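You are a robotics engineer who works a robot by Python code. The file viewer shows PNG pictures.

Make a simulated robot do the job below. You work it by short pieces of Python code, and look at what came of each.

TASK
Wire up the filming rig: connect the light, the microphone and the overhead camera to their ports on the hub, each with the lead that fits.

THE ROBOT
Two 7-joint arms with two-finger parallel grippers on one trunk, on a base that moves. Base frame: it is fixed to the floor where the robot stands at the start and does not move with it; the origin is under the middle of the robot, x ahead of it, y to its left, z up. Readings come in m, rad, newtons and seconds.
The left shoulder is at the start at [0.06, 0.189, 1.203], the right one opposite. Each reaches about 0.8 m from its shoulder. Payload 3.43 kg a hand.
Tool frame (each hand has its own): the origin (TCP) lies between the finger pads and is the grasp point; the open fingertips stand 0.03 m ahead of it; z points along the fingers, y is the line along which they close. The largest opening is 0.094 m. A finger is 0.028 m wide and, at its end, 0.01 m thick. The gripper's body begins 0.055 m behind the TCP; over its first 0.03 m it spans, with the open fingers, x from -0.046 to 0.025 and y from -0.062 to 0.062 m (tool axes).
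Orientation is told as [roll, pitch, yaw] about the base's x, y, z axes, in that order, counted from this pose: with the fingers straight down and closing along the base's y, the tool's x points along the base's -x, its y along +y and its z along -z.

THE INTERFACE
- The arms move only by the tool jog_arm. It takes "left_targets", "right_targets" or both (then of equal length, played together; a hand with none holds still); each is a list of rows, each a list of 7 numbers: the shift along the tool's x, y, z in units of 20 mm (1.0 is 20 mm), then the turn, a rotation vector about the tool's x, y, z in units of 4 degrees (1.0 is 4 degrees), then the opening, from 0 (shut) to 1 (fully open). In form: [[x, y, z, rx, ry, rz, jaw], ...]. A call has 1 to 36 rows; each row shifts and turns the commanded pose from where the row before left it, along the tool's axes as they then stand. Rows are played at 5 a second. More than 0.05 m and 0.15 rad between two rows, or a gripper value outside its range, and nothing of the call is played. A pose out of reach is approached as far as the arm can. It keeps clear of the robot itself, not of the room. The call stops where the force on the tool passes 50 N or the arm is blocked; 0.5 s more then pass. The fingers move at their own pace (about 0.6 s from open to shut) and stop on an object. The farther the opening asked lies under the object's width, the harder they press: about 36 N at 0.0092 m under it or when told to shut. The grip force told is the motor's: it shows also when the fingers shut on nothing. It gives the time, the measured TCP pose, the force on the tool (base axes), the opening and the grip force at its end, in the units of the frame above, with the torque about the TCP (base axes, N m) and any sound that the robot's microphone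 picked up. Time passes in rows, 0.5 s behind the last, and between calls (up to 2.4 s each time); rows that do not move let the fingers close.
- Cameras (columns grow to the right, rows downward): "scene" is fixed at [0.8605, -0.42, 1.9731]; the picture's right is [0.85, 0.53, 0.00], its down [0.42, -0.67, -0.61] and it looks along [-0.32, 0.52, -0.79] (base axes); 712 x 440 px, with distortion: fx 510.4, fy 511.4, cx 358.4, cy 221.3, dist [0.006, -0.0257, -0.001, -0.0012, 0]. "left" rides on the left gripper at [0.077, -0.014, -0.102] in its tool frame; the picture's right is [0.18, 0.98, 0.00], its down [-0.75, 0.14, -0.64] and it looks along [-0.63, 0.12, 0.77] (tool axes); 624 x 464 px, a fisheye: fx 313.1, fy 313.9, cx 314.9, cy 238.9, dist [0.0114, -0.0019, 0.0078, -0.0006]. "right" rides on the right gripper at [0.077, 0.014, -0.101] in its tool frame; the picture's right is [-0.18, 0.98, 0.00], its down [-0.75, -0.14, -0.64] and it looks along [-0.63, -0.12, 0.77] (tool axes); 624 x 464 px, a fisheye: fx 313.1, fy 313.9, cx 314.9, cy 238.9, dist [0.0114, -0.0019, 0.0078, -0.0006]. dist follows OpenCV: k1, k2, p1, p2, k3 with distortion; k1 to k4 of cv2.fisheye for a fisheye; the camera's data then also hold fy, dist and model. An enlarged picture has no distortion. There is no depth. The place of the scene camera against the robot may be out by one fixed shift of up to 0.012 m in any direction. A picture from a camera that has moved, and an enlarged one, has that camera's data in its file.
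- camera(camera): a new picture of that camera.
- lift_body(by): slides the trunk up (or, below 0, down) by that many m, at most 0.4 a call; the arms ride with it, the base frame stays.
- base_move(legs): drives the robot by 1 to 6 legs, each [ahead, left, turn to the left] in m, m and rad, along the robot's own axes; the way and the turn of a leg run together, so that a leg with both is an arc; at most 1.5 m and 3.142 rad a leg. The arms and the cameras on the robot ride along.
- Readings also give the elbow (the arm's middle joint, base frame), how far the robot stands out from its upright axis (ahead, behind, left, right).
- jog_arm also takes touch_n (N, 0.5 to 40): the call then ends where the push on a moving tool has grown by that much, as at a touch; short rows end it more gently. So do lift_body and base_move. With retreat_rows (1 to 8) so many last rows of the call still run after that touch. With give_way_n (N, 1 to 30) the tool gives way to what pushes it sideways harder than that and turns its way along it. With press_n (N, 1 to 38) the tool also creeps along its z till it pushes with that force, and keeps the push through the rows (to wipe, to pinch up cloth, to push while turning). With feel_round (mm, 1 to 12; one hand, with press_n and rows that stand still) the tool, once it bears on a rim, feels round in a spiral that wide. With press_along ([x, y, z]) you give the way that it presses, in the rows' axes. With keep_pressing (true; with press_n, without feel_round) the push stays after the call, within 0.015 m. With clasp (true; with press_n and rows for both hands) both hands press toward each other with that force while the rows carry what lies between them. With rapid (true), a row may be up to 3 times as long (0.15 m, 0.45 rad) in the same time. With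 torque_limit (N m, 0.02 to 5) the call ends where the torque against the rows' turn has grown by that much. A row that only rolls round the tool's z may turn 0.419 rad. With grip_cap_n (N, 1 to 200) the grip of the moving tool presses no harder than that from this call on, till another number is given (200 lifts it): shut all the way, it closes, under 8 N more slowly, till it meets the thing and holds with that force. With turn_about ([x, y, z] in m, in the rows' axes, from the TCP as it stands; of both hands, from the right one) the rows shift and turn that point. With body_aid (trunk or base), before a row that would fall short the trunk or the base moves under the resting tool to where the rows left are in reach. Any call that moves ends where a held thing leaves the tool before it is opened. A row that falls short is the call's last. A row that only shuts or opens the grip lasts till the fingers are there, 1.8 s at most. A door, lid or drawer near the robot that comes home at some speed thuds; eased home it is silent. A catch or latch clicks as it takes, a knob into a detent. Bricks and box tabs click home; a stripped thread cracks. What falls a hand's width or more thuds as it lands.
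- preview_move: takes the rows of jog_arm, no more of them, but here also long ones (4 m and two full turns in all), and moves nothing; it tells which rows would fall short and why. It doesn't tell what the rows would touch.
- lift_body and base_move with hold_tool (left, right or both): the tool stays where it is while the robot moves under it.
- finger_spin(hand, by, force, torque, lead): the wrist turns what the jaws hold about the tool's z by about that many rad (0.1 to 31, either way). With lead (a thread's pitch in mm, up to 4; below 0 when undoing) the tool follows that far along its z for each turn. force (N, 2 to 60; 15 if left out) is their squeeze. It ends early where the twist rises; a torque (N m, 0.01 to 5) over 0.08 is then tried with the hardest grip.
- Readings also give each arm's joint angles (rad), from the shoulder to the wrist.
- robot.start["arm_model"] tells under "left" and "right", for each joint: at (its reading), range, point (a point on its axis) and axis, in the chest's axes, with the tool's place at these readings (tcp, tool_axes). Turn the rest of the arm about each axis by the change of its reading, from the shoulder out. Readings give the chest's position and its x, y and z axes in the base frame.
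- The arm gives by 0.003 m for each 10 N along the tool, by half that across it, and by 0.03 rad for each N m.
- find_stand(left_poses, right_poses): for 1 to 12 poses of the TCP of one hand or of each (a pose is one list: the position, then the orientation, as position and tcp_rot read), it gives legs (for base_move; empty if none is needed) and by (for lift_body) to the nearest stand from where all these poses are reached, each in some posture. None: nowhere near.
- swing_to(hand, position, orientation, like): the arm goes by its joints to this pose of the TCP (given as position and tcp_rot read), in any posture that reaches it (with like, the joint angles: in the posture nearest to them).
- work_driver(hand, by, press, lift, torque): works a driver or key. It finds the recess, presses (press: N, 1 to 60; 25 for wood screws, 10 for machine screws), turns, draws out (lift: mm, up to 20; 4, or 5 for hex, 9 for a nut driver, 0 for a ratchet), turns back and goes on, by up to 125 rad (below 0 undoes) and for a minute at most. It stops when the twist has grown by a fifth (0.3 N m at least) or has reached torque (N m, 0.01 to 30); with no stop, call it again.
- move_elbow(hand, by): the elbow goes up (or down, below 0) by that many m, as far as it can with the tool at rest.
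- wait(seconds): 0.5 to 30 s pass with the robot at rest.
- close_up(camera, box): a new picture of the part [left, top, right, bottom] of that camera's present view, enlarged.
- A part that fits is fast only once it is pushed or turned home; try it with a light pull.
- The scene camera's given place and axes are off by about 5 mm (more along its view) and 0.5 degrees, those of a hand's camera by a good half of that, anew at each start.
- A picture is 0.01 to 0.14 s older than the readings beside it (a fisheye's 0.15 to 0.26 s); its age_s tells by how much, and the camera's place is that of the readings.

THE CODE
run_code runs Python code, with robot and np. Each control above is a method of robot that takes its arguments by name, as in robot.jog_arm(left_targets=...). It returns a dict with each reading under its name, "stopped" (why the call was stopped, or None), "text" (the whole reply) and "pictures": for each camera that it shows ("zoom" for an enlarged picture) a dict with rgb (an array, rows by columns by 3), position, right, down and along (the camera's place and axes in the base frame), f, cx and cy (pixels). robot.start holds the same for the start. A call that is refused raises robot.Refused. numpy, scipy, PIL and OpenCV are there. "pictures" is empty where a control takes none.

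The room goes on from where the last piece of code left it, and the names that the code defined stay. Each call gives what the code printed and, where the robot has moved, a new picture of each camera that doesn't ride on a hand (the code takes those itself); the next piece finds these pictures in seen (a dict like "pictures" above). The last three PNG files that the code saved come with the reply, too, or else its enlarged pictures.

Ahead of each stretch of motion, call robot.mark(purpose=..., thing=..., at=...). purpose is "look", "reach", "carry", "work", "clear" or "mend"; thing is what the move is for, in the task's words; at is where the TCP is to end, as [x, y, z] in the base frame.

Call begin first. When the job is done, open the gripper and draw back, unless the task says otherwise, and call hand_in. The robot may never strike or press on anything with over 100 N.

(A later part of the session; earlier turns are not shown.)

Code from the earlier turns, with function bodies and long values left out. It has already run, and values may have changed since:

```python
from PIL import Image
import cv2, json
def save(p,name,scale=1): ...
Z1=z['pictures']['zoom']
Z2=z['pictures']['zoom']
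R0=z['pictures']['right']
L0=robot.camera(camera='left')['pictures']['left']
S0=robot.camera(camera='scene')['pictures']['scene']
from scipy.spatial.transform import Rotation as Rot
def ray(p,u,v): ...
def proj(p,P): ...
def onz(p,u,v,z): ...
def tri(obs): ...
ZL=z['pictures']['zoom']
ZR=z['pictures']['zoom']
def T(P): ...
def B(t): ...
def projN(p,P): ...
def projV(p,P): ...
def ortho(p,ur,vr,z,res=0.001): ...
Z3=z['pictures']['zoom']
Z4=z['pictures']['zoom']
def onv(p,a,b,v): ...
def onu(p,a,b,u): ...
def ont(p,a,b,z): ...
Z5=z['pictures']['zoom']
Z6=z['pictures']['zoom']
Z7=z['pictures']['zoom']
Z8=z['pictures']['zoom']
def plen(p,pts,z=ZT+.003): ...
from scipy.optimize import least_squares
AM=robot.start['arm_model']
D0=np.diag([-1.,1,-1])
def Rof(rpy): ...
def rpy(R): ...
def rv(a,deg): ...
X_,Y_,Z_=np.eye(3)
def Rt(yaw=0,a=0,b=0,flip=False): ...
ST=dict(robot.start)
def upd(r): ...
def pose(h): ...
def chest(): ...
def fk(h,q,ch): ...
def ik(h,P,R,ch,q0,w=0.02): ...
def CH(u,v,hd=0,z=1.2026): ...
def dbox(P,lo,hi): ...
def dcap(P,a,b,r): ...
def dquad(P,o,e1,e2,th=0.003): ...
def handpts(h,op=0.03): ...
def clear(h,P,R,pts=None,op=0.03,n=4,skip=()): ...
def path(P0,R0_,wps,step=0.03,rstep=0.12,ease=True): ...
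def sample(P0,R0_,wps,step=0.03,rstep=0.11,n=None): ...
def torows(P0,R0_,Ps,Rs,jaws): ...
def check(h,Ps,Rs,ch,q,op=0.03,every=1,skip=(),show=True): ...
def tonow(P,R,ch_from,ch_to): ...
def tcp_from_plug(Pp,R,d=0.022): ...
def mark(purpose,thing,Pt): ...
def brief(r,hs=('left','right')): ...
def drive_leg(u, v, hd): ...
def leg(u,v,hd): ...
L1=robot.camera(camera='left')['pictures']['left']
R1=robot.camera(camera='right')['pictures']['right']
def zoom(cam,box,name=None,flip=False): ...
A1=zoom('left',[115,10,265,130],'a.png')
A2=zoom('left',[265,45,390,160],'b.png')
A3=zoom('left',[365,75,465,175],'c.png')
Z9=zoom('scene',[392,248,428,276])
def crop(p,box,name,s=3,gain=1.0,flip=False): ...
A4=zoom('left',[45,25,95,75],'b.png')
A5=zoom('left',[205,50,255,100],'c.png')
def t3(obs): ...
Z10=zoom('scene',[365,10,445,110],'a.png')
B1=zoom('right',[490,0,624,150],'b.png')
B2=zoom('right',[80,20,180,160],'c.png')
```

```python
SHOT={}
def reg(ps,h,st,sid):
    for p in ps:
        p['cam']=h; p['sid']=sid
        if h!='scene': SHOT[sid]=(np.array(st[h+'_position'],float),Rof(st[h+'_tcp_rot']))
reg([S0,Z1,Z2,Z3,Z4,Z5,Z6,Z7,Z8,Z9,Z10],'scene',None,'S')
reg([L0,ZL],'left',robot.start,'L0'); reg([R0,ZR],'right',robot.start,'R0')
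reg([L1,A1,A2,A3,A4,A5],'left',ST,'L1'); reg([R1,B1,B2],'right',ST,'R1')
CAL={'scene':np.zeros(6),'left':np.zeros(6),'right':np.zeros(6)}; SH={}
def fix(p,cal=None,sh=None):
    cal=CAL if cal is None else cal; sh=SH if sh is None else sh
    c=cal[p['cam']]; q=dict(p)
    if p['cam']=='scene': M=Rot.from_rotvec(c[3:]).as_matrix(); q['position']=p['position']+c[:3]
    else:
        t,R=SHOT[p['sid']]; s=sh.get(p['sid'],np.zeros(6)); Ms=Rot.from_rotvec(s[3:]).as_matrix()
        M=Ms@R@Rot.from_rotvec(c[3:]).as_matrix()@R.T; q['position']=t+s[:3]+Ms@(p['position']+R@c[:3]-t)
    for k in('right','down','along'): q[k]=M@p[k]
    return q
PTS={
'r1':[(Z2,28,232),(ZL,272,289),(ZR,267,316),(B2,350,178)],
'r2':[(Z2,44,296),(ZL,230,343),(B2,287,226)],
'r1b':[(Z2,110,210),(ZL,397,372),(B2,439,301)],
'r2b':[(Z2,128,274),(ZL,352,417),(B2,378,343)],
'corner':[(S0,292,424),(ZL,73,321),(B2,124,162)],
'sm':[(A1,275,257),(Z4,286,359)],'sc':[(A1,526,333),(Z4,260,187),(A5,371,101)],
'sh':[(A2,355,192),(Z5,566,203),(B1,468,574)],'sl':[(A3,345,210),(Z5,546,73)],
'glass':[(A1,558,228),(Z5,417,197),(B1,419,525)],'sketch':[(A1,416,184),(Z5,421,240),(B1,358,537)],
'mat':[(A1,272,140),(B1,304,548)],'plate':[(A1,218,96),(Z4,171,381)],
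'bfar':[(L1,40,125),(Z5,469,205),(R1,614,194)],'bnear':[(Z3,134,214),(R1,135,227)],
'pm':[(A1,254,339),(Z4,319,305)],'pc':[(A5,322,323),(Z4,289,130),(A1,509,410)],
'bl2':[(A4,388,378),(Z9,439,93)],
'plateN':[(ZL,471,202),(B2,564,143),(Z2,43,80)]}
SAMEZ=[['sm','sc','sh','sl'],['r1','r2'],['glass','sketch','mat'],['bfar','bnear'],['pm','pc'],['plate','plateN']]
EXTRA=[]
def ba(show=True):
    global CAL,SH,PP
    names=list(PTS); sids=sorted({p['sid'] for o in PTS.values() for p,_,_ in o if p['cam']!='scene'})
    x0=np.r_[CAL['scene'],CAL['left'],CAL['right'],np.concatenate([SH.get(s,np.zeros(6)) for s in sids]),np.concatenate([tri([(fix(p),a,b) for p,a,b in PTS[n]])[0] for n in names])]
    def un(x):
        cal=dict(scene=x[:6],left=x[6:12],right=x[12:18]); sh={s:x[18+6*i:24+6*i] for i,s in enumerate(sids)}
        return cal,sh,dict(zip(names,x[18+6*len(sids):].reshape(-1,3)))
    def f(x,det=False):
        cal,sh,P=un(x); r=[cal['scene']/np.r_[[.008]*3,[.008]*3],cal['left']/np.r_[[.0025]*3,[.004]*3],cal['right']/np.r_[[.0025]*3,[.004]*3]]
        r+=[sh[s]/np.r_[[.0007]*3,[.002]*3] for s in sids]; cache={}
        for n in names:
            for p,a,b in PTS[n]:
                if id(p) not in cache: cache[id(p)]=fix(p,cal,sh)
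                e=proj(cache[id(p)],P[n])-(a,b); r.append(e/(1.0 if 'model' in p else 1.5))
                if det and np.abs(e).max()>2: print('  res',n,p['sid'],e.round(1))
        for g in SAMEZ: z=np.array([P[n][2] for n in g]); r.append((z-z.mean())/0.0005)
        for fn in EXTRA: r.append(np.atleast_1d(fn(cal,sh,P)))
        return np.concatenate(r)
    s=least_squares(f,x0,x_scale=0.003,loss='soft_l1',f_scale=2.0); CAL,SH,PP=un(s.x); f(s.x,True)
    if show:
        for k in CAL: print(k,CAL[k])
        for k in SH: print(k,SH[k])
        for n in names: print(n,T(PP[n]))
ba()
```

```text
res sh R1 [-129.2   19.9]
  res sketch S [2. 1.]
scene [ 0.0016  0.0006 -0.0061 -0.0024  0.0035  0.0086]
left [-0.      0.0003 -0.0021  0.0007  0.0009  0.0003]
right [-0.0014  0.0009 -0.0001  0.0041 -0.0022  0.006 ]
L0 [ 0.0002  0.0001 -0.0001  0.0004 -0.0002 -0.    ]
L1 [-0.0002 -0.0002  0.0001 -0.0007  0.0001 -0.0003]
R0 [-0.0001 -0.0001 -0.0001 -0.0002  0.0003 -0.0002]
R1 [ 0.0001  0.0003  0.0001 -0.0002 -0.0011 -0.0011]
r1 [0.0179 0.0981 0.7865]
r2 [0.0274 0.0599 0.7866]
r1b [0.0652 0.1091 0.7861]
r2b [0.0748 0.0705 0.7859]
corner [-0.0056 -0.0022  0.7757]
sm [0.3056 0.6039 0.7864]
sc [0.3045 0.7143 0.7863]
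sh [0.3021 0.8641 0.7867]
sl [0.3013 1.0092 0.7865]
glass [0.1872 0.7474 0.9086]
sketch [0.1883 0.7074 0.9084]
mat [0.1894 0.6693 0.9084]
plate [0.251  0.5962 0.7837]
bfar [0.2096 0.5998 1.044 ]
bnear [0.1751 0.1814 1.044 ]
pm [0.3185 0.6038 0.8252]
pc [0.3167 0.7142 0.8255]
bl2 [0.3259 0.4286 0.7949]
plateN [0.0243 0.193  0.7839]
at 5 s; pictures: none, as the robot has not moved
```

```python
PTS['sh']=[(A2,355,192),(Z5,566,203)]; PTS['sl'].append((B1,468,574))
ba(False)
d=PP['sl']-PP['sm']; TH=np.arctan2(d[1],d[0])-np.pi/2; print(np.degrees(TH))
O=np.r_[PP['corner'][:2],0]; U=np.array([np.cos(TH),np.sin(TH),0]); V=np.array([-np.sin(TH),np.cos(TH),0]); RT=np.stack([U,V,[0,0,1.]],1); ZT=0.780
for n in PP: print(n,T(PP[n]))
uf=(T(PP['pm'])[0]+T(PP['pc'])[0])/2
print('ports',[onu(fix(p),a,b,uf) for p,a,b in[(A1,254,339),(A5,322,323),(A2,177,269),(A2,337,314),(A2,490,356),(A3,332,337)]])
print('usb port',[onu(fix(A5),a,b,uf) for a,b in[(284,300),(367,323),(358,345),(276,322)]])
print('cam box',[onu(fix(A5),a,b,uf) for a,b in[(150,101),(598,228),(527,518),(36,378)]])
print('mic hole',[onu(fix(A1),a,b,uf) for a,b in[(247,337),(261,341)]],'light hole',[onu(fix(A2),a,b,uf) for a,b in[(479,353),(500,359)]], [onu(fix(A2),a,b,uf) for a,b in[(329,312),(345,316)]])
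F9=fix(Z9)
for zt in(0.796,0.798):
    print(zt,'b1 top',[ont(F9,a,b,zt)[:2] for a,b in[(191,151),(246,146),(266,277),(209,283)]],'b2',[ont(F9,a,b,zt)[:2] for a,b in[(419,132),(474,128),(496,260),(438,264)]])
c=ont(F9,209,283,0.796); print('height',onv(F9,209,328,c[1]))
F2=fix(Z2)
for n,pts in [('r1',[(28,232),(51,225),(98,213),(110,210)]),('r2',[(44,296),(68,289),(115,277),(128,274)]),('y1',[(674,221),(658,219),(609,216),(596,215)]),('y2',[(676,288),(660,287),(611,284),(597,283)])]:
    print(n,np.array([ont(F2,a,b,ZT+.006) for a,b in pts])[:,:2].round(4).tolist())
print('dia',np.linalg.norm(ont(F2,635,208,.786)-ont(F2,635,229,.786)),np.linalg.norm(ont(F2,73,209,.786)-ont(F2,77,230,.786)))
F10=fix(Z10); vc=T(PP['pc'])[1]
print('camhead',[onv(F10,a,b,vc+dv) for a,b,dv in[(224,188,-.025),(335,186,-.025),(226,238,-.025),(335,234,-.025),(266,247,0),(475,215,0)]], onv(fix(Z4),405,45,vc), onv(F10,455,430,vc))
vl=T(PP['sl'])[1]; print('light',[onv(F10,a,b,vl+dv) for a,b,dv in[(354,395,0),(367,200,0),(372,215,-.05),(315,42,.05),(335,130,-.05)]])
vm=T(PP['pm'])[1]; print('mic',[onv(fix(Z4),a,b,vm) for a,b in[(400,258),(405,190),(380,110),(360,55),(355,10)]],t3([(fix(L1),106,157),(fix(Z4),360,55),(fix(R1),556,246)]))
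Image.fromarray(ortho(fix(S0),(-0.05,0.5),(-0.05,1.15),ZT+0.003)).save('a.png')
```

```text
35.74341919326528
r1 [0.0242 0.0999 0.7869]
r2 [0.0332 0.0618 0.7869]
r1b [0.0713 0.1105 0.7866]
r2b [0.0806 0.0719 0.7861]
corner [0.     0.     0.7757]
sm [0.3165 0.6015 0.7875]
sc [0.3165 0.7111 0.7875]
sh [0.3162 0.86   0.7875]
sl [0.3165 1.0043 0.7874]
glass [0.1983 0.7459 0.9118]
sketch [0.1992 0.7064 0.9115]
mat [0.1999 0.6688 0.9115]
plate [0.262  0.5944 0.785 ]
bfar [0.2201 0.5994 1.0448]
bnear [0.1818 0.1821 1.0451]
pm [0.3291 0.6013 0.8267]
pc [0.3283 0.711  0.8269]
bl2 [0.3351 0.4267 0.7961]
plateN [0.0312 0.1946 0.7851]
ports [array([0.3287, 0.6013, 0.8262]), array([0.3287, 0.7108, 0.8264]), array([0.3287, 0.8103, 0.8262]), array([0.3287, 0.8603, 0.8262]), array([0.3287, 0.9103, 0.8259]), array([0.3287, 1.0048, 0.8258])]
usb port [array([0.3287, 0.7042, 0.8236]), array([0.3287, 0.7174, 0.8235]), array([0.3287, 0.7171, 0.8291]), array([0.3287, 0.704 , 0.8291])]
cam box [array([0.3287, 0.6744, 0.7858]), array([0.3287, 0.7491, 0.7846]), array([0.3287, 0.7492, 0.8572]), array([0.3287, 0.6735, 0.8556])]
mic hole [array([0.3287, 0.5985, 0.8262]), array([0.3287, 0.6042, 0.8262])] light hole [array([0.3287, 0.9067, 0.8259]), array([0.3287, 0.9137, 0.8259])] [array([0.3287, 0.8577, 0.8263]), array([0.3287, 0.8628, 0.8261])]
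0.796 b1 top [array([0.2898, 0.4173]), array([0.2996, 0.4177]), array([0.2999, 0.3904]), array([0.2899, 0.3898])] b2 [array([0.3302, 0.4187]), array([0.34  , 0.4189]), array([0.3402, 0.3914]), array([0.33  , 0.3912])]
0.798 b1 top [array([0.2895, 0.4159]), array([0.2993, 0.4164]), array([0.2996, 0.3892]), array([0.2896, 0.3886])] b2 [array([0.3299, 0.4174]), array([0.3397, 0.4176]), array([0.3398, 0.3901]), array([0.3297, 0.3899])]
height [0.2908 0.3898 0.7813]
r1 [[0.0232, 0.1002], [0.0366, 0.1035], [0.0641, 0.109], [0.0712, 0.1104]]
r2 [[0.0326, 0.0622], [0.0463, 0.0653], [0.0733, 0.0706], [0.0808, 0.0718]]
y1 [[0.3998, 0.0831], [0.3907, 0.0849], [0.3624, 0.0884], [0.355, 0.0895]]
y2 [[0.3938, 0.0441], [0.3847, 0.0453], [0.357, 0.0487], [0.3491, 0.0498]]
dia 0.012651880222511798 0.012938656975405097
camhead [array([0.2344, 0.686 , 1.2617]), array([0.2933, 0.686 , 1.2603]), array([0.2362, 0.686 , 1.2307]), array([0.2951, 0.686 , 1.2305]), array([0.2611, 0.711 , 1.2059]), array([0.3759, 0.711 , 1.2213])] [0.3793 0.711  0.882 ] [0.3807 0.711  1.0704]
light [array([0.3684, 1.0043, 0.8595]), array([0.3657, 1.0043, 1.0297]), array([0.3614, 0.9543, 1.0526]), array([0.3297, 1.0543, 1.1205]), array([0.3322, 0.9543, 1.1182])]
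mic [array([0.3644, 0.6013, 0.8573]), array([0.3624, 0.6013, 0.9033]), array([0.3467, 0.6013, 0.9556]), array([0.3352, 0.6013, 0.9898]), array([0.3309, 0.6013, 1.0165])] (array([0.3344, 0.6014, 0.9903]), [0.0008, 0.0008, 0.0013])
at 5 s; pictures: a.png
```

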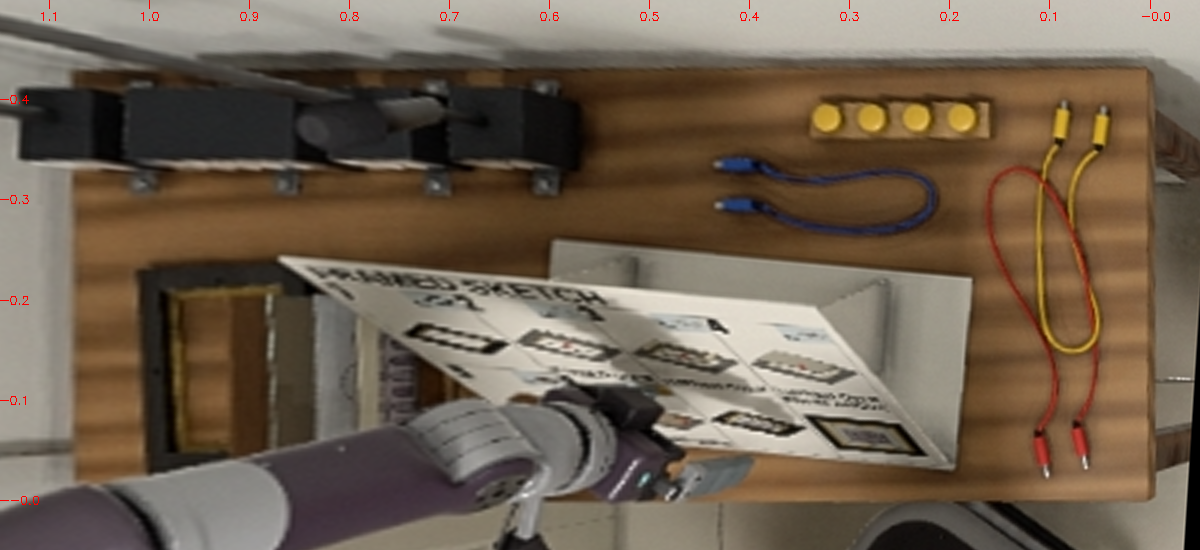

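```python
ZT=0.781
PORT=dict(mic=np.array([0.3287,0.6013,0.8262]),cam=np.array([0.3287,0.7108,0.8263]),hcam=np.array([0.3287,0.8103,0.8262]),hmic=np.array([0.3287,0.8603,0.8262]),hlight=np.array([0.3287,0.9103,0.826]),light=np.array([0.3287,1.0048,0.8259]))
OB=dict(
 table=lambda P:dbox(P,(0,0,0.68),(0.43,1.08,ZT)),
 wall=lambda P:0.45-P[:,0], lwall=lambda P:1.095-P[:,1],
 board=lambda P:dquad(P,(0.033,0.195,0.785),(0.038,0.418,0),(0.149,-0.013,0.26)),
 supp=lambda P:np.minimum(dquad(P,(0.06,0.265,0.785),(0.16,-0.0146,0),(0,0,0.001)),np.minimum(dcap(P,(0.22,0.262,0.785),(0.185,0.266,1.02),0.003),dcap(P,(0.243,0.513,0.785),(0.208,0.516,1.02),0.003))),
 rack=lambda P:dbox(P,(0.02,0.665,ZT),(0.2,0.79,0.912)),
 frame=lambda P:dbox(P,(0.0,0.83,ZT),(0.232,1.005,0.797)),
 boxes=lambda P:dbox(P,(0.3287,0.565,ZT),(0.403,1.04,0.857)),
 mic=lambda P:np.minimum.reduce([dcap(P,(0.364,0.601,0.85),(0.363,0.601,0.9),0.005),dcap(P,(0.361,0.601,0.908),(0.345,0.601,0.96),0.015),dcap(P,(0.339,0.601,0.975),(0.334,0.601,0.995),0.023)]),
 campost=lambda P:np.minimum(dcap(P,(0.379,0.711,0.85),(0.379,0.711,1.235),0.008),dcap(P,(0.37,0.711,1.245),(0.28,0.711,1.245),0.008)),
 camhead=lambda P:np.minimum(dbox(P,(0.232,0.684,1.222),(0.297,0.738,1.268)),dbox(P,(0.248,0.698,1.2),(0.275,0.724,1.23))),
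 light=lambda P:np.minimum(dcap(P,(0.367,1.005,0.85),(0.367,1.005,1.06),0.006),dquad(P,(0.362,0.945,1.045),(0,0.12,0),(-0.035,0,0.08),0.008)),
 knobs=lambda P:dbox(P,(0.358,0.158,ZT),(0.398,0.34,0.815)))
def spheres(h,P,R,pts=None,op=0.03):
    S=handpts(h,op); C=P+S[:,:3]@R.T; r=S[:,3]; nm=['fing']*20+['body']*32+['wrist']*2+['cam']*2
    if pts is not None:
        for a,b,r0,r1,k,n in((5,4,0.04,0.046,'fore',8),(4,3,0.046,0.058,'elbow',4),(3,2,0.058,0.06,'upper',6),(2,1,0.06,0.06,'sh',6)):
            t=np.linspace(0,1,n); C=np.r_[C,pts[a]+t[:,None]*(pts[b]-pts[a])]; r=np.r_[r,r0+t*(r1-r0)]; nm+=[k]*n
    return C,r,nm
def clear(h,P,R,pts=None,op=0.03,n=4,skip=()):
    C,r,nm=spheres(h,P,R,pts,op); out=[]
    for k,f in OB.items():
        if k in skip: continue
        d=f(C)-r; i=d.argmin(); out.append((round(float(d[i]),3),k,nm[i]))
    return sorted(out)[:n]
def Rplug(yaw=0,pitch=0): return rv(Z_,yaw)@rv(Y_,-pitch)
def grip(F,Rp,x,d,a=0,b=0,flip=False):
    # F: middle of the body's front face; x: where along the plug the finger's middle line crosses the axis
    R=Rp@rv(X_,-b)@rv(Y_,-a)@D0
    if flip: R=R@rv(Z_,180)
    return np.array(F)+Rp[:,0]*x-R[:,2]*d,R
def ikbest(h,P,R,ch,op=0.03,skip=(),seeds=None):
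    res=[]
    for q0 in (seeds or [[0,.8,.4,1.6,s5,s6,s7] for s5,s6 in((0,0.3),(1.5,-0.6),(-1.5,-0.6)) for s7 in(-2,0,2)]):
        q,e,er=ik(h,P,R,ch,np.array(q0,float),0.003)
        if e<0.001 and er<0.01:
            _,_,pts=fk(h,q,ch); res.append((clear(h,P,R,pts,op,3,skip),q.round(2)))
    res.sort(key=lambda x:-x[0][0][0]); return res
best=[]
for yaw in(-30,0,30,60):
 for pitch in(0,20,40):
  for bB in(30,45,60):
   for u in (0.26,0.275,0.29):
    for v in(0.52,0.56,0.6,0.64):
     for z in(1.0,1.03,1.06,1.09):
      Rp=Rplug(yaw,pitch); F=(u,v,z)
      a=grip(F,Rp,0.004,0.024,0,bB-90); b=grip(F,Rp,-0.027,0.022,0,bB)
      m=min(clear('right',*a,n=1)[0][0],clear('left',*b,op=0.04,n=1)[0][0]); best.append((m,yaw,pitch,bB,u,v,z))
for z in(1.0,1.03,1.06,1.09): print(sorted([b for b in best if b[-1]==z],reverse=True)[:5])
```

```text
[(0.02, 0, 0, 60, 0.26, 0.64, 1.0), (0.019, 0, 0, 60, 0.275, 0.64, 1.0), (0.018, 30, 0, 60, 0.26, 0.64, 1.0), (0.018, 0, 0, 45, 0.26, 0.64, 1.0), (0.017, 0, 0, 45, 0.29, 0.56, 1.0)]
[(0.03, 0, 0, 60, 0.29, 0.56, 1.03), (0.025, 30, 0, 60, 0.275, 0.64, 1.03), (0.025, 0, 0, 30, 0.29, 0.52, 1.03), (0.024, 0, 0, 60, 0.275, 0.64, 1.03), (0.022, 0, 20, 60, 0.275, 0.64, 1.03)]
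[(0.039, 30, 20, 60, 0.29, 0.64, 1.06), (0.036, 30, 20, 45, 0.29, 0.64, 1.06), (0.036, 0, 20, 60, 0.29, 0.64, 1.06), (0.034, 30, 0, 60, 0.29, 0.64, 1.06), (0.033, 0, 0, 60, 0.29, 0.64, 1.06)]
[(0.048, 30, 40, 60, 0.29, 0.64, 1.09), (0.046, 30, 40, 45, 0.29, 0.64, 1.09), (0.042, 30, 40, 30, 0.29, 0.64, 1.09), (0.042, 0, 40, 60, 0.29, 0.64, 1.09), (0.042, 0, 20, 30, 0.29, 0.52, 1.09)]
at 5 s; pictures: none, as the robot has not moved
```

```python
import time
def fkJ(h,q,ch):
    m=AM[h]; R=np.eye(3); t=np.zeros(3); pts=[]; axs=[]
    for i in range(7):
        p=m['_p'][i]; a=m['_a'][i]; pts.append(R@p+t); axs.append(R@a)
        Ri=cv2.Rodrigues(a*(q[i]-m['at'][i]))[0]; t=t+R@(p-Ri@p); R=R@Ri
    c,Rc=ch; P=Rc@(R@m['_t']+t)+c; Rr=Rc@R@m['_R']; pts=np.array(pts)@Rc.T+c; axs=np.array(axs)@Rc.T
    return P,Rr,pts,np.r_[np.cross(axs,P-pts).T,axs.T]
for h in AM:
    m=AM[h]; m['_p']=np.array(m['point']); a=np.array(m['axis']); m['_a']=a/np.linalg.norm(a,axis=1)[:,None]; m['_t']=np.array(m['tcp']); m['_R']=Rot.from_matrix(np.array(m['tool_axes']).T).as_matrix(); m['_rg']=np.array(m['range'])
def fk(h,q,ch): return fkJ(h,q,ch)[:3]
def ik(h,P,R,ch,q0,w=0):
    rg=AM[h]['_rg']; lo=rg[:,0]+0.03; hi=rg[:,1]-0.03; q=np.clip(np.array(q0,float),lo,hi); Wt=np.r_[[1.]*3,[0.25]*3]
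    for it in range(60):
        p,r,_,J=fkJ(h,q,ch); e=np.r_[P-p,Rot.from_matrix(R@r.T).as_rotvec()]
        if np.linalg.norm(e*Wt)<1e-4: break
        J=J*Wt[:,None]
        for k in range(2):
            dq=J.T@np.linalg.solve(J@J.T+2e-4*np.eye(6),e*Wt)
            bad=((q<=lo+1e-6)&(dq<0))|((q>=hi-1e-6)&(dq>0))
            if not bad.any(): break
            J[:,bad]=0
        q=np.clip(q+dq*min(1,0.3/max(np.abs(dq).max(),1e-9)),lo,hi)
    return q,np.linalg.norm(e[:3]),np.linalg.norm(e[3:])
ch=chest(); print(ch[0]); t0=time.time(); res=[]
qL=np.array(ST['left_joint angles']); qR=np.array(ST['right_joint angles'])
for yaw in(-20,0,20):
 for pitch in(0,20,40):
  for bB in(30,45,60):
   for u in (0.285,):
    for v in(0.52,0.56,0.6,0.64):
     for z in(1.04,1.07,1.10):
      Rp=Rplug(yaw,pitch); F=(u,v,z)
      a=grip(F,Rp,0.004,0.024,0,bB-90); b=grip(F,Rp,-0.027,0.022,0,bB)
      if min(clear('right',*a,n=1)[0][0],clear('left',*b,op=0.04,n=1)[0][0])<0.02: continue
      ra=ikbest('right',*a,ch,seeds=[[-.2,.6,.4,1.6,s,-0.6,-s] for s in(-1.3,1.3)]); rb=ikbest('left',*b,ch,0.04,seeds=[[0,.6,.4,1.6,s,-0.6,-s] for s in(-1.3,1.3)])
      if ra and rb: res.append((min(ra[0][0][0][0],rb[0][0][0][0]),(yaw,pitch,bB,u,v,z),ra[0][0][:2],ra[0][1],rb[0][0][:2],rb[0][1]))
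res.sort(key=lambda x:-x[0]); print(time.time()-t0,len(res))
for z in(1.04,1.07,1.10):
    for x in [x for x in res if x[1][-1]==z][:6]: print(*x)
```

```text
[-0.2081  0.524   1.2033]
2.9834213256835938 101
0.027 (-20, 20, 60, 0.285, 0.64, 1.04) [(0.027, 'board', 'body'), (0.031, 'mic', 'fing')] [-0.58  0.67 -0.03  1.91 -1.11 -0.07  1.96] [(0.037, 'board', 'fing'), (0.042, 'camhead', 'fore')] [ 0.3   0.91  0.19  1.46 -2.2  -1.39  1.71]
0.027 (0, 20, 60, 0.285, 0.64, 1.04) [(0.028, 'mic', 'fing'), (0.043, 'board', 'body')] [-0.47  0.68  0.02  1.8  -1.83 -0.33  2.32] [(0.027, 'board', 'fing'), (0.05, 'mic', 'fing')] [ 0.32  0.7   0.34  1.71 -1.88 -1.17  1.59]
0.026 (-20, 0, 60, 0.285, 0.64, 1.04) [(0.03, 'mic', 'fing'), (0.037, 'board', 'fing')] [-0.46  0.87 -0.27  1.81  0.85  0.48  0.09] [(0.026, 'camhead', 'fore'), (0.036, 'campost', 'body')] [ 0.25  1.    0.06  1.37 -2.34 -1.51  2.14]
0.026 (20, 0, 60, 0.285, 0.64, 1.04) [(0.026, 'mic', 'fing'), (0.062, 'board', 'fing')] [-0.39  0.99 -0.12  1.31 -2.52 -1.03  2.84] [(0.034, 'board', 'fing'), (0.049, 'camhead', 'wrist')] [ 0.29  0.6   0.34  1.88 -1.7  -1.06  1.94]
0.026 (20, 20, 60, 0.285, 0.64, 1.04) [(0.028, 'mic', 'fing'), (0.055, 'board', 'fing')] [-0.4   0.75  0.04  1.63 -2.12 -0.6   2.27] [(0.026, 'board', 'fing'), (0.05, 'mic', 'fing')] [ 0.29  0.5   0.53  1.9  -1.43 -1.04  1.41]
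0.025 (0, 20, 45, 0.285, 0.64, 1.04) [(0.026, 'mic', 'fing'), (0.039, 'board', 'body')] [-0.36  0.62  0.27  1.7  -1.48 -0.62  1.87] [(0.025, 'board', 'fing'), (0.029, 'camhead', 'wrist')] [ 0.24  0.54  0.33  1.86 -1.84 -0.88  1.64]
0.04 (-20, 40, 60, 0.285, 0.64, 1.07) [(0.041, 'board', 'fing'), (0.046, 'camhead', 'body')] [-0.71  0.3   0.56  1.7   0.81 -0.34 -0.02] [(0.04, 'board', 'fing'), (0.052, 'mic', 'fing')] [ 0.34  0.8   0.3   1.51 -2.05 -1.39  1.31]
0.038 (20, 20, 60, 0.285, 0.64, 1.07) [(0.052, 'mic', 'fing'), (0.058, 'camhead', 'body')] [-0.4   0.7   0.01  1.64 -2.2  -0.64  2.37] [(0.038, 'board', 'fing'), (0.042, 'camhead', 'body')] [ 0.29  0.43  0.48  1.95 -1.47 -1.03  1.49]
0.033 (-20, 20, 60, 0.285, 0.64, 1.07) [(0.044, 'camhead', 'body'), (0.046, 'board', 'fing')] [-0.58  0.7  -0.22  2.   -2.12 -0.08  2.97] [(0.033, 'camhead', 'body'), (0.047, 'board', 'fing')] [ 0.3   0.85  0.17  1.49 -2.21 -1.42  1.75]
0.033 (0, 20, 60, 0.285, 0.64, 1.07) [(0.052, 'camhead', 'body'), (0.052, 'mic', 'fing')] [-0.47  0.65 -0.04  1.83 -2.03 -0.35  2.53] [(0.033, 'camhead', 'body'), (0.039, 'board', 'fing')] [ 0.32  0.63  0.31  1.75 -1.9  -1.18  1.65]
0.031 (0, 40, 60, 0.285, 0.64, 1.07) [(0.049, 'board', 'fing'), (0.053, 'mic', 'fing')] [-0.55  0.25  0.64  1.66 -0.51 -0.28  0.91] [(0.031, 'board', 'fing'), (0.054, 'mic', 'fing')] [ 0.35  0.58  0.48  1.75 -1.7  -1.2   1.16]
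0.03 (20, 40, 45, 0.285, 0.64, 1.07) [(0.034, 'board', 'cam'), (0.049, 'mic', 'fing')] [-0.29  0.59  0.34  1.64 -1.51 -0.82  1.41] [(0.03, 'board', 'fing'), (0.059, 'camhead', 'body')] [ 0.14  0.18  0.72  2.03 -0.91 -0.85  0.9 ]
0.041 (0, 40, 30, 0.285, 0.52, 1.1) [(0.048, 'board', 'cam'), (0.098, 'supp', 'fing')] [ 0.04  0.45  0.45  1.79 -1.47 -1.08  1.29] [(0.041, 'board', 'fing'), (0.062, 'camhead', 'wrist')] [-0.27  0.1   0.6   1.97 -0.84 -0.47  1.  ]
0.041 (20, 40, 60, 0.285, 0.64, 1.1) [(0.058, 'camhead', 'body'), (0.077, 'mic', 'fing')] [-0.41  0.42  0.3   1.76 -1.46 -0.49  1.5 ] [(0.041, 'camhead', 'body'), (0.05, 'board', 'fing')] [ 0.28  0.29  0.64  1.98 -1.25 -1.09  1.05]
0.039 (20, 20, 30, 0.285, 0.52, 1.1) [(0.077, 'board', 'fing'), (0.09, 'wall', 'fore')] [ 0.03  0.8   0.12  1.48 -2.04 -1.33  1.93] [(0.039, 'board', 'fing'), (0.062, 'supp', 'fing')] [-0.36  0.38  0.03  2.16 -1.48 -0.19  2.15]
0.039 (20, 40, 45, 0.285, 0.6, 1.1) [(0.062, 'board', 'cam'), (0.071, 'mic', 'fing')] [-0.2   0.51  0.3   1.7  -1.62 -0.88  1.47] [(0.039, 'board', 'fing'), (0.044, 'camhead', 'wrist')] [-0.02  0.08  0.68  2.07 -0.8  -0.76  0.97]
0.039 (20, 40, 60, 0.285, 0.6, 1.1) [(0.07, 'board', 'fing'), (0.075, 'mic', 'fing')] [-0.31  0.37  0.32  1.81 -1.5  -0.55  1.45] [(0.039, 'board', 'fing'), (0.049, 'camhead', 'wrist')] [ 0.14  0.26  0.67  1.99 -1.1  -1.07  1.02]
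0.038 (20, 20, 45, 0.285, 0.52, 1.1) [(0.079, 'board', 'fing'), (0.097, 'supp', 'fing')] [-0.04  0.65  0.1   1.63 -2.12 -1.07  2.02] [(0.038, 'board', 'fing'), (0.047, 'camhead', 'fore')] [-0.22  0.23  0.41  2.03 -1.13 -0.54  1.68]
at 5 s; pictures: none, as the robot has not moved
```

```python
HF=np.array([0.285,0.62,1.075]); HR=Rplug(5,30); HB=58
a=grip(HF,HR,0.004,0.024,0,HB-90); b=grip(HF,HR,-0.027,0.022,0,HB)
print(ikbest('right',*a,ch)[:2]); print(ikbest('left',*b,ch,0.04)[:2])
bpre=(b[0]-b[1][:,2]*0.06,b[1])
n=20
Pl,Rl,_,_=sample(*pose('left'),[bpre,b],n=n); Pr,Rr,_,_=sample(*pose('right'),[a],n=12); Pr=np.r_[Pr,[Pr[-1]]*8]; Rr=np.r_[Rr,[Rr[-1]]*8]
print(robot.preview_move(left_targets=torows(*pose('left'),Pl,Rl,[0.4]*n),right_targets=torows(*pose('right'),Pr,Rr,[0.12]*n))['text'])
# blue pick by the right hand
for cu,cv in((-0.208,0.524),(-0.18,0.524),(-0.16,0.524)):
  for nm,F in(('b1',(0.2945,0.4178,0.789)),('b2',(0.335,0.419,0.789))):
    for al in(0,):
        g=grip(F,Rplug(90),0.004,0.024,al); print(cu,nm,al,ikbest('right',*g,CH(cu,cv),0.03,('table',))[:2])
```

```text
[([(0.054, 'mic', 'fing'), (0.059, 'board', 'fing'), (0.074, 'camhead', 'body')], array([-0.42,  0.4 ,  0.35,  1.75,  1.63,  0.37, -1.33])), ([(0.054, 'mic', 'fing'), (0.059, 'board', 'fing'), (0.074, 'camhead', 'body')], array([-0.42,  0.16,  0.81,  1.42,  1.37,  0.38, -1.05]))]
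[([(0.031, 'board', 'fing'), (0.035, 'camhead', 'wrist'), (0.052, 'mic', 'fing')], array([ 0.27,  0.4 ,  0.61,  1.75, -1.65, -1.08,  1.4 ])), ([(0.031, 'board', 'fing'), (0.035, 'camhead', 'wrist'), (0.052, 'mic', 'fing')], array([ 0.27,  0.38,  0.65,  1.73, -1.65, -1.09,  1.41]))]
left hand would fall short: row 13, 14, 15, 16 (row 13: joint 6 at its end (1 is at the shoulder); short by 0.006 m and 0.035 rad; another posture of the arm reaches the last pose; with body_aid the robot looks for a place from which the rows are in reach)
-0.208 b1 0 [([(0.029, 'board', 'fore'), (0.063, 'supp', 'body'), (0.074, 'knobs', 'fing')], array([-0.19,  1.43, -0.25,  1.57,  0.  ,  0.39, -1.38])), ([(0.027, 'board', 'fore'), (0.063, 'supp', 'body'), (0.074, 'knobs', 'fing')], array([-0.19,  1.16,  0.31,  1.24,  0.  ,  0.44, -1.38]))]
-0.208 b2 0 [([(0.052, 'board', 'fore'), (0.052, 'wall', 'body'), (0.065, 'knobs', 'fing')], array([-0.18,  1.53, -0.29,  1.34,  0.  ,  0.56, -1.39])), ([(0.049, 'board', 'fore'), (0.052, 'wall', 'body'), (0.065, 'knobs', 'fing')], array([-0.18,  1.29,  0.21,  1.05,  0.  ,  0.59, -1.39]))]
-0.18 b1 0 [([(0.035, 'board', 'fore'), (0.063, 'supp', 'body'), (0.074, 'knobs', 'fing')], array([-0.2 ,  1.32, -0.1 ,  1.64,  0.  ,  0.29, -1.37])), ([(0.032, 'board', 'fore'), (0.063, 'supp', 'body'), (0.074, 'knobs', 'fing')], array([-0.21,  1.09,  0.37,  1.35,  0.  ,  0.34, -1.37]))]
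-0.18 b2 0 [([(0.052, 'wall', 'body'), (0.059, 'board', 'fore'), (0.065, 'knobs', 'fing')], array([-0.19,  1.2 ,  0.28,  1.18,  0.  ,  0.48, -1.38])), ([(0.052, 'wall', 'body'), (0.059, 'board', 'fore'), (0.065, 'knobs', 'fing')], array([-0.19,  1.2 ,  0.28,  1.19,  0.  ,  0.48, -1.38]))]
-0.16 b1 0 [([(0.038, 'board', 'fore'), (0.063, 'supp', 'body'), (0.074, 'knobs', 'fing')], array([-0.22,  1.21,  0.05,  1.65,  0.  ,  0.23, -1.36])), ([(0.036, 'board', 'fore'), (0.063, 'supp', 'body'), (0.074, 'knobs', 'fing')], array([-0.22,  1.04,  0.41,  1.42,  0.  ,  0.28, -1.36]))]
-0.16 b2 0 [([(0.052, 'wall', 'body'), (0.065, 'board', 'fore'), (0.065, 'knobs', 'fing')], array([-0.2 ,  1.14,  0.32,  1.27,  0.  ,  0.41, -1.37])), ([(0.052, 'wall', 'body'), (0.065, 'board', 'fore'), (0.065, 'knobs', 'fing')], array([-0.2 ,  1.14,  0.32,  1.27,  0.  ,  0.41, -1.37]))]
at 5 s; pictures: scene
```

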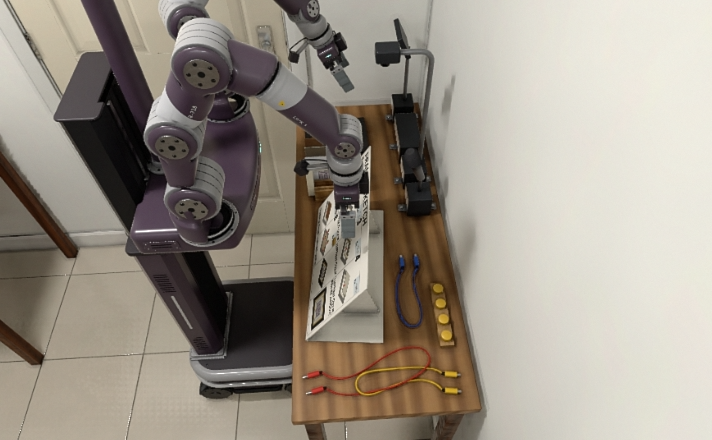

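```python
res=[]
for cu,cv in((-0.208,0.524),):
 ch=CH(cu,cv,0,1.2033)
 for yaw in(-15,0,15,30):
  for pitch in(10,20,30,40):
   for bB in(30,38,45,52):
    for u in (0.28,0.295):
     for v in(0.52,0.55,0.58,0.61,0.64):
      for z in(1.05,1.07,1.09):
       Rp=Rplug(yaw,pitch); F=(u,v,z)
       a=grip(F,Rp,0.004,0.024,0,bB-90); b=grip(F,Rp,-0.027,0.022,0,bB)
       if min(clear('right',*a,n=1)[0][0],clear('left',*b,op=0.04,n=1)[0][0])<0.025: continue
       ra=ikbest('right',*a,ch,seeds=[[-.2,.6,.4,1.6,1.3,0.6,-1.3]]); rb=ikbest('left',*b,ch,0.04,seeds=[[0,.4,.4,1.8,1.3,0.6,-1.3]])
       if ra and rb and 0<ra[0][1][5]<0.85 and 0<rb[0][1][5]<0.85: res.append((min(ra[0][0][0][0],rb[0][0][0][0]),(yaw,pitch,bB,u,v,z),ra[0][0][:2],ra[0][1],rb[0][0][:2],rb[0][1]))
res.sort(key=lambda x:-x[0]); print(len(res))
for z in(1.05,1.07,1.09):
    for x in [x for x in res if x[1][-1]==z][:6]: print(*x)
```

```text
38
0.03 (15, 30, 45, 0.295, 0.64, 1.05) [(0.03, 'mic', 'fing'), (0.035, 'board', 'cam')] [-0.3   0.6   0.41  1.5   1.49  0.77 -1.41] [(0.032, 'board', 'fing'), (0.043, 'camhead', 'wrist')] [ 0.18  0.25  0.71  1.86  1.85  0.78 -1.86]
0.026 (0, 40, 38, 0.295, 0.64, 1.05) [(0.026, 'board', 'cam'), (0.03, 'mic', 'fing')] [-0.33  0.43  0.7   1.54  2.09  0.78 -1.92] [(0.032, 'board', 'fing'), (0.045, 'camhead', 'wrist')] [ 0.21  0.26  0.74  1.8   1.77  0.81 -2.09]
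-0.018 (-15, 30, 38, 0.295, 0.52, 1.05) [(0.032, 'board', 'body'), (0.072, 'supp', 'fing')] [-0.08  0.3   0.71  1.74  2.02  0.79 -1.79] [(-0.018, 'camhead', 'fore'), (0.026, 'board', 'fing')] [-0.08  0.44  0.5   1.72  1.45  0.75 -1.63]
-0.036 (-15, 20, 38, 0.295, 0.52, 1.05) [(0.036, 'board', 'body'), (0.073, 'supp', 'fing')] [-0.06  0.39  0.57  1.75  1.8   0.77 -1.47] [(-0.036, 'camhead', 'fore'), (0.01, 'campost', 'fore')] [-0.09  0.52  0.35  1.7   1.18  0.78 -1.26]
0.035 (15, 40, 45, 0.295, 0.64, 1.07) [(0.035, 'board', 'cam'), (0.045, 'mic', 'fing')] [-0.3   0.48  0.52  1.54  1.71  0.77 -1.71] [(0.037, 'board', 'fing'), (0.048, 'camhead', 'wrist')] [ 0.17  0.14  0.84  1.86  2.02  0.83 -2.11]
0.033 (30, 30, 52, 0.28, 0.64, 1.07) [(0.052, 'mic', 'fing'), (0.061, 'board', 'cam')] [-0.32  0.62  0.29  1.49  1.19  0.83 -1.29] [(0.033, 'board', 'fing'), (0.059, 'camhead', 'body')] [ 0.14  0.07  0.86  1.95  2.18  0.84 -1.95]
0.03 (0, 40, 38, 0.295, 0.64, 1.07) [(0.039, 'board', 'cam'), (0.045, 'mic', 'fing')] [-0.33  0.39  0.67  1.57  2.05  0.76 -1.87] [(0.03, 'camhead', 'wrist'), (0.037, 'board', 'fing')] [ 0.21  0.22  0.7   1.83  1.73  0.8  -2.02]
0.029 (0, 40, 38, 0.295, 0.61, 1.07) [(0.037, 'board', 'cam'), (0.04, 'mic', 'fing')] [-0.26  0.37  0.67  1.61  1.99  0.81 -1.88] [(0.029, 'board', 'fing'), (0.029, 'camhead', 'wrist')] [ 0.12  0.19  0.73  1.83  1.82  0.77 -2.04]
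0.029 (15, 30, 45, 0.295, 0.61, 1.07) [(0.04, 'mic', 'fing'), (0.054, 'board', 'cam')] [-0.23  0.55  0.39  1.55  1.42  0.81 -1.39] [(0.029, 'camhead', 'wrist'), (0.038, 'board', 'fing')] [ 0.08  0.18  0.69  1.89  1.9   0.73 -1.8 ]
0.029 (15, 30, 45, 0.295, 0.64, 1.07) [(0.045, 'mic', 'fing'), (0.054, 'board', 'cam')] [-0.3   0.57  0.38  1.52  1.45  0.77 -1.35] [(0.029, 'camhead', 'wrist'), (0.04, 'board', 'fing')] [ 0.18  0.21  0.66  1.89  1.8   0.77 -1.79]
0.042 (30, 30, 52, 0.28, 0.64, 1.09) [(0.068, 'mic', 'fing'), (0.07, 'camhead', 'body')] [-0.32  0.59  0.26  1.5   1.16  0.84 -1.23] [(0.042, 'camhead', 'body'), (0.047, 'board', 'fing')] [ 0.14  0.03  0.81  1.99  2.13  0.81 -1.89]
0.038 (15, 40, 45, 0.28, 0.64, 1.09) [(0.059, 'board', 'cam'), (0.068, 'mic', 'fing')] [-0.32  0.4   0.52  1.6   1.7   0.76 -1.7 ] [(0.038, 'board', 'fing'), (0.041, 'camhead', 'body')] [ 0.18  0.05  0.81  1.94  1.99  0.82 -2.07]
0.037 (15, 40, 45, 0.28, 0.61, 1.09) [(0.058, 'board', 'cam'), (0.064, 'mic', 'fing')] [-0.24  0.38  0.53  1.64  1.66  0.8  -1.72] [(0.037, 'board', 'fing'), (0.049, 'camhead', 'wrist')] [ 0.07  0.02  0.85  1.93  2.11  0.79 -2.09]
0.036 (15, 40, 45, 0.295, 0.61, 1.09) [(0.053, 'board', 'cam'), (0.058, 'mic', 'fing')] [-0.23  0.43  0.5   1.59  1.62  0.81 -1.67] [(0.036, 'camhead', 'wrist'), (0.047, 'board', 'fing')] [ 0.07  0.06  0.82  1.89  2.09  0.78 -2.06]
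0.034 (15, 40, 45, 0.295, 0.64, 1.09) [(0.054, 'board', 'cam'), (0.062, 'mic', 'fing')] [-0.3   0.45  0.49  1.56  1.66  0.76 -1.65] [(0.034, 'camhead', 'body'), (0.048, 'board', 'fing')] [ 0.17  0.1   0.79  1.9   1.98  0.81 -2.04]
0.031 (15, 30, 52, 0.295, 0.55, 1.09) [(0.075, 'board', 'fing'), (0.081, 'mic', 'fing')] [-0.14  0.43  0.36  1.66  1.29  0.76 -1.34] [(0.031, 'board', 'fing'), (0.034, 'camhead', 'wrist')] [-0.05  0.19  0.69  1.87  1.99  0.8  -1.78]
at 5 s; pictures: none, as the robot has not moved
```

```python
JAW={'left':1.0,'right':1.0}
def plan(h,wps,jaw=None,step=0.03,rstep=0.11,n=None,start=None,jt=(0,0.6)):
    P0,R0_=start or pose(h); Ps,Rs,t,s=sample(P0,R0_,wps,step,rstep,n); n=len(Ps)
    j0=JAW[h]; j1=j0 if jaw is None else jaw
    f=np.clip((np.arange(1,n+1)/n-jt[0])/(jt[1]-jt[0]),0,1)
    return dict(h=h,P0=P0,R0=R0_,Ps=Ps,Rs=Rs,J=j0+(j1-j0)*f)
def pad(pl,before=0,after=0,jaw=None):
    pl=dict(pl); pl['Ps']=np.array([pl['P0']]*before+list(pl['Ps'])+[pl['Ps'][-1]]*after); pl['Rs']=np.array([pl['R0']]*before+list(pl['Rs'])+[pl['Rs'][-1]]*after)
    pl['J']=np.r_[[JAW[pl['h']]]*before,pl['J'],[pl['J'][-1] if jaw is None else jaw]*after]; return pl
def rowsof(pl): return torows(pl['P0'],pl['R0'],pl['Ps'],pl['Rs'],pl['J'])
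def audit(*pls,skip=(),ch=None,q0=None,verbose=False):
    ch=ch or chest(); SP={}
    for pl in pls:
        h=pl['h']; q=np.array(ST[h+'_joint angles'] if q0 is None else q0[h]); w={}; em=0; dq=0; SP[h]=[]; j6=[]
        for i,(P,R,j) in enumerate(zip(pl['Ps'],pl['Rs'],pl['J'])):
            qn,e,er=ik(h,P,R,ch,q); dq=max(dq,np.abs(qn-q).max()); q=qn; em=max(em,e+er*0.1); pts=fk(h,q,ch)[2]; j6.append(q[5])
            SP[h].append(spheres(h,P,R,pts,max(j*0.094,0.012)))
            c=clear(h,P,R,pts,max(j*0.094,0.012),4,skip)
            if verbose: print(i,P.round(3),q.round(2),'%.3f'%e,c[:2])
            for d,k,nm in c:
                if d<w.get(k,(9,))[0]: w[k]=(d,k,nm,i)
        pl['q']=q
        print(h,'rows',len(pl['Ps']),'ikerr %.4f dq %.2f j6 %.2f..%.2f'%(em,dq,min(j6),max(j6)),'end q',q.round(2),sorted(w.values())[:4])
    if len(pls)==2:
        m=(9,)
        for i,(a,b) in enumerate(zip(SP['left'],SP['right'])):
            D=np.linalg.norm(a[0][:,None]-b[0][None],axis=-1)-a[1][:,None]-b[1][None]; D[:20,:20]=9; k=np.unravel_index(D.argmin(),D.shape)
            if D[k]<m[0]: m=(round(D[k],3),a[2][k[0]],b[2][k[1]],i)
        print('arm-arm',m)
def prev(*pls):
    t=robot.preview_move(**{pl['h']+'_targets':rowsof(pl) for pl in pls})['text']; print('preview:',t); return 'every row' in t
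def run(*pls,**kw):
    r=upd(robot.jog_arm(**{pl['h']+'_targets':rowsof(pl) for pl in pls},**kw)); brief(r,[pl['h'] for pl in pls])
    for pl in pls:
        JAW[pl['h']]=float(pl['J'][-1]); P,R=pose(pl['h']); print(' err',P-pl['Ps'][-1],np.degrees(Rot.from_matrix(R@pl['Rs'][-1].T).as_rotvec()).round(2))
    return r
NS=[0]
def shot(h,boxes=(),names=(),full=None):
    NS[0]+=1; sid=h[0].upper()+'_%d'%NS[0] if h!='scene' else 'S'
    ps=[robot.camera(camera=h)['pictures'][h]]+[zoom(h,b) for b in boxes]; reg(ps,h,ST,sid)
    if full: save(ps[0],full,1.5)
    for p,n in zip(ps[1:],names): save(p,n)
    return ps
def look(h,Pt,size,name=None,gain=1.0,full=None):
    # enlarged picture round a point given in table axes
    ps=shot(h,full=full); c=proj(fix(ps[0]),B(Pt)); H,Wd=ps[0]['rgb'].shape[:2]
    c=np.clip(c,size/2,[Wd-size/2,H-size/2]); p=zoom(h,[c[0]-size/2,c[1]-size/2,c[0]+size/2,c[1]+size/2]); reg([p],h,ST,ps[0]['sid'])
    if name: Image.fromarray((255*(np.asarray(p['rgb'])/255.)**(1/gain)).astype(np.uint8)).save(name)
    return p
Fb=np.array([0.2945,0.4175,0.789]); g=grip(Fb,Rplug(90),0.003,0.024)
pre=(g[0]+[0,0,0.05],g[1])
pl=plan('right',[((0.25,0.385,1.115),Rt(45)),((0.315,0.42,1.04),Rt(90)),((0.305,0.4205,0.94),g[1]),pre],jaw=0.33,step=0.032)
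audit(pl); ok=prev(pl)
```

```text
right rows 22 ikerr 0.0000 dq 0.10 j6 0.48..0.91 end q [-0.19  1.01  0.32  1.33  0.    0.48 -1.38] [(0.037, 'board', 'body', 17), (0.052, 'table', 'fing', 21), (0.068, 'supp', 'body', 21), (0.072, 'wall', 'body', 14)]
preview: every row is in reach
at 5 s; pictures: scene
```

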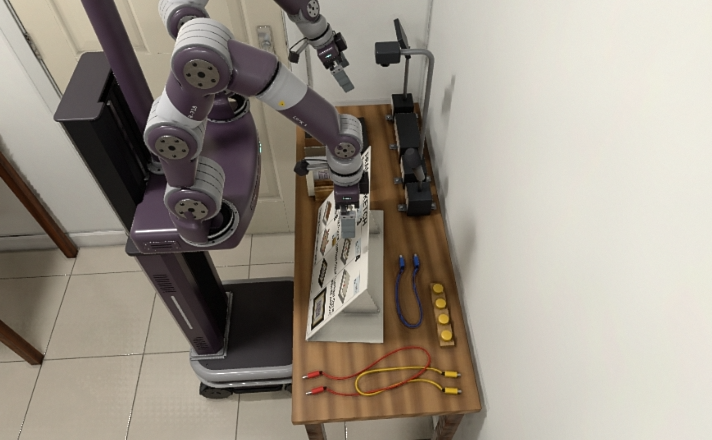

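```python
mark('reach','blue camera lead, first plug',g[0])
r=run(pl)
C1=look('right',(0.31,0.405,0.79),130,'a.png',1.3,full='b.png')
S2=look('scene',(0.30,0.42,0.83),70,'c.png')
```

```text
t 10.5 stopped None
right [0.2945 0.4217 0.8662] F [-0.3376 -0.1267  0.4   ] op 0.0308 grip 0.1 q [-0.194, 0.988, 0.347, 1.323, 0.0, 0.482, -1.377]
chest [-0.2091  0.5233  1.2046] hd -0.07
["right joints allow a turn about the tool's z of: [4.363, -1.571]"]
 err [-0.      0.0012  0.0032] [-0.   -0.06 -0.21]
at 11 s; pictures: scene, b.png, a.png, c.png
```

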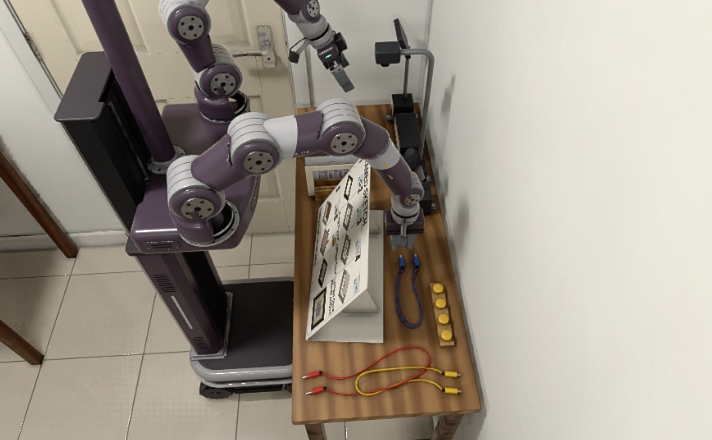

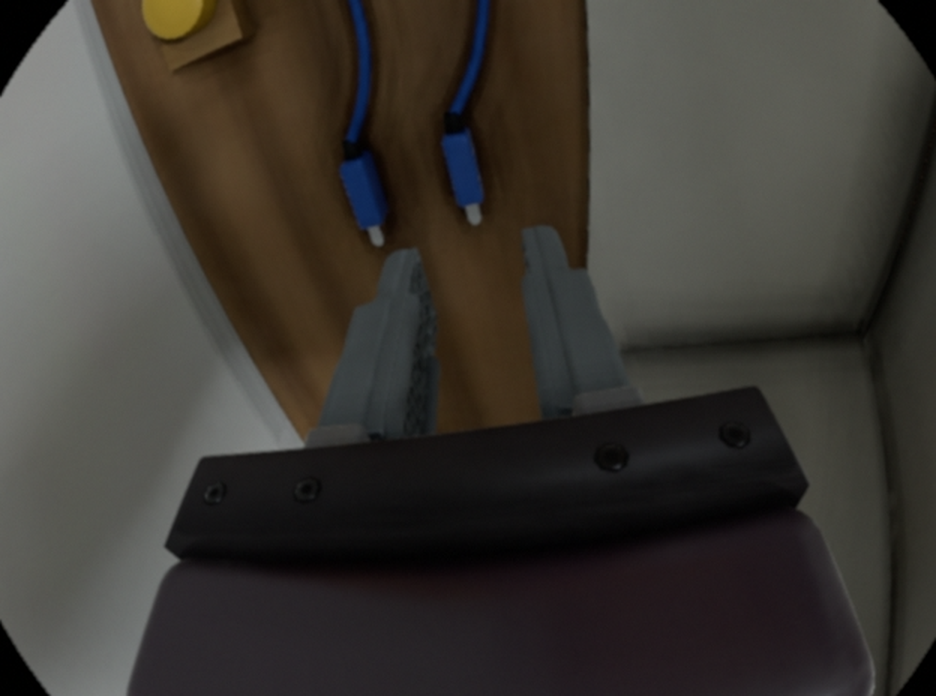

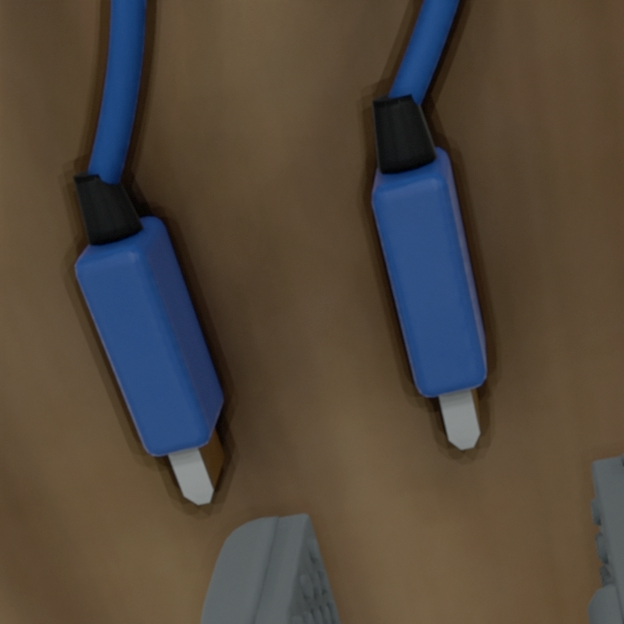

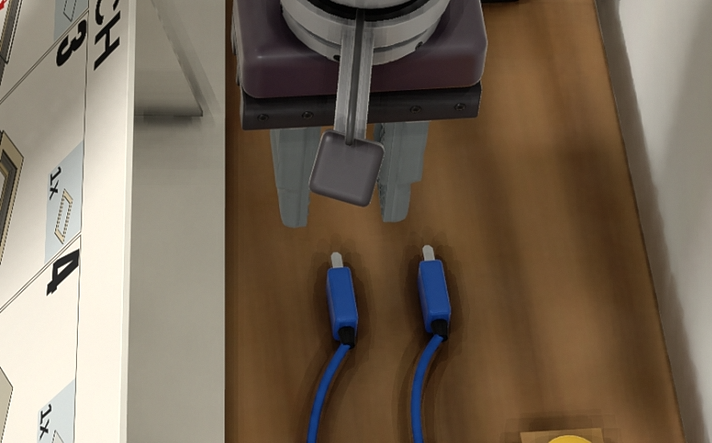

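```python
def toolray(p,a,b,cal=True):
    q=fix(p,sh={}) if cal else p; o,d=ray(q,a,b); t,R=SHOT[p['sid']]; return R.T@(o-t),R.T@d
def ontool(p,a,b,ax,val):
    o,d=toolray(p,a,b); return o+d*(val-o[ax])/d[ax]
def projtool(p,Pt):
    t,R=SHOT[p['sid']]; return proj(fix(p,sh={}),t+R@np.array(Pt))
print(ontool(C1,306,515,0,0.014),ontool(C1,594,462,0,0.014),ontool(C1,306,515,2,0.03),ontool(C1,594,462,2,0.03))
PTS['b1tip']=[(C1,464,448),(Z9,213,110)]; PTS['b2tip']=[(C1,200,503),(Z9,439,93),(A4,388,378)]; PTS.pop('bl2')
PTS['b1f']=[(C1,452,393),(Z9,219,148)]; PTS['b2f']=[(C1,179,450),(Z9,446,129)]
PTS['b1r']=[(C1,408,188),(Z9,237,277)]; PTS['b2r']=[(C1,108,261),(Z9,467,259)]
SAMEZ+= [['b1f','b2f','b1r','b2r'],['b1tip','b2tip']]
ba(False); print(CAL,SH[C1['sid']])
for n in('b1tip','b1f','b1r','b2tip','b2f','b2r'): print(n,T(PP[n]))
print(ontool(C1,306,515,0,0.014),ontool(C1,594,462,0,0.014))
print(pose('right')[0],fk('right',ST['right_joint angles'],chest())[0])
FS=fix(S2); print('scene fingers',onv(FS,306,226,0.4217-0.014),onv(FS,383,221,0.4217-0.014))
print('wall',ont(FS,640,200,ZT),ont(FS,665,320,ZT))
```

```text
[ 0.014  -0.0148  0.0286] [0.014  0.0185 0.0292] [ 0.0133 -0.0151  0.03  ] [0.0136 0.0185 0.03  ]
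{'scene': array([-0.0005,  0.0017,  0.0002, -0.006 ,  0.0009,  0.0072]), 'left': array([-0.0006, -0.0012, -0.0004,  0.0031,  0.0003,  0.0008]), 'right': array([-0.0025, -0.002 , -0.0012, -0.0001,  0.002 ,  0.0042])} [-0.0001  0.0003 -0.      0.0003  0.0001 -0.0003]
b1tip [0.2955 0.4223 0.796 ]
b1f [0.2954 0.4131 0.798 ]
b1r [0.2957 0.3862 0.798 ]
b2tip [0.336  0.4234 0.7959]
b2f [0.3357 0.414  0.7982]
b2r [0.3361 0.3874 0.7981]
[ 0.014  -0.0164  0.0263] [0.014  0.0163 0.0269]
[0.2945 0.4217 0.8662] [0.2923 0.4208 0.8674]
scene fingers [0.2784 0.4077 0.8393] [0.3111 0.4077 0.84  ]
wall [0.4364 0.451  0.781 ] [0.4365 0.3875 0.781 ]
at 11 s; pictures: none, as the robot has not moved
```

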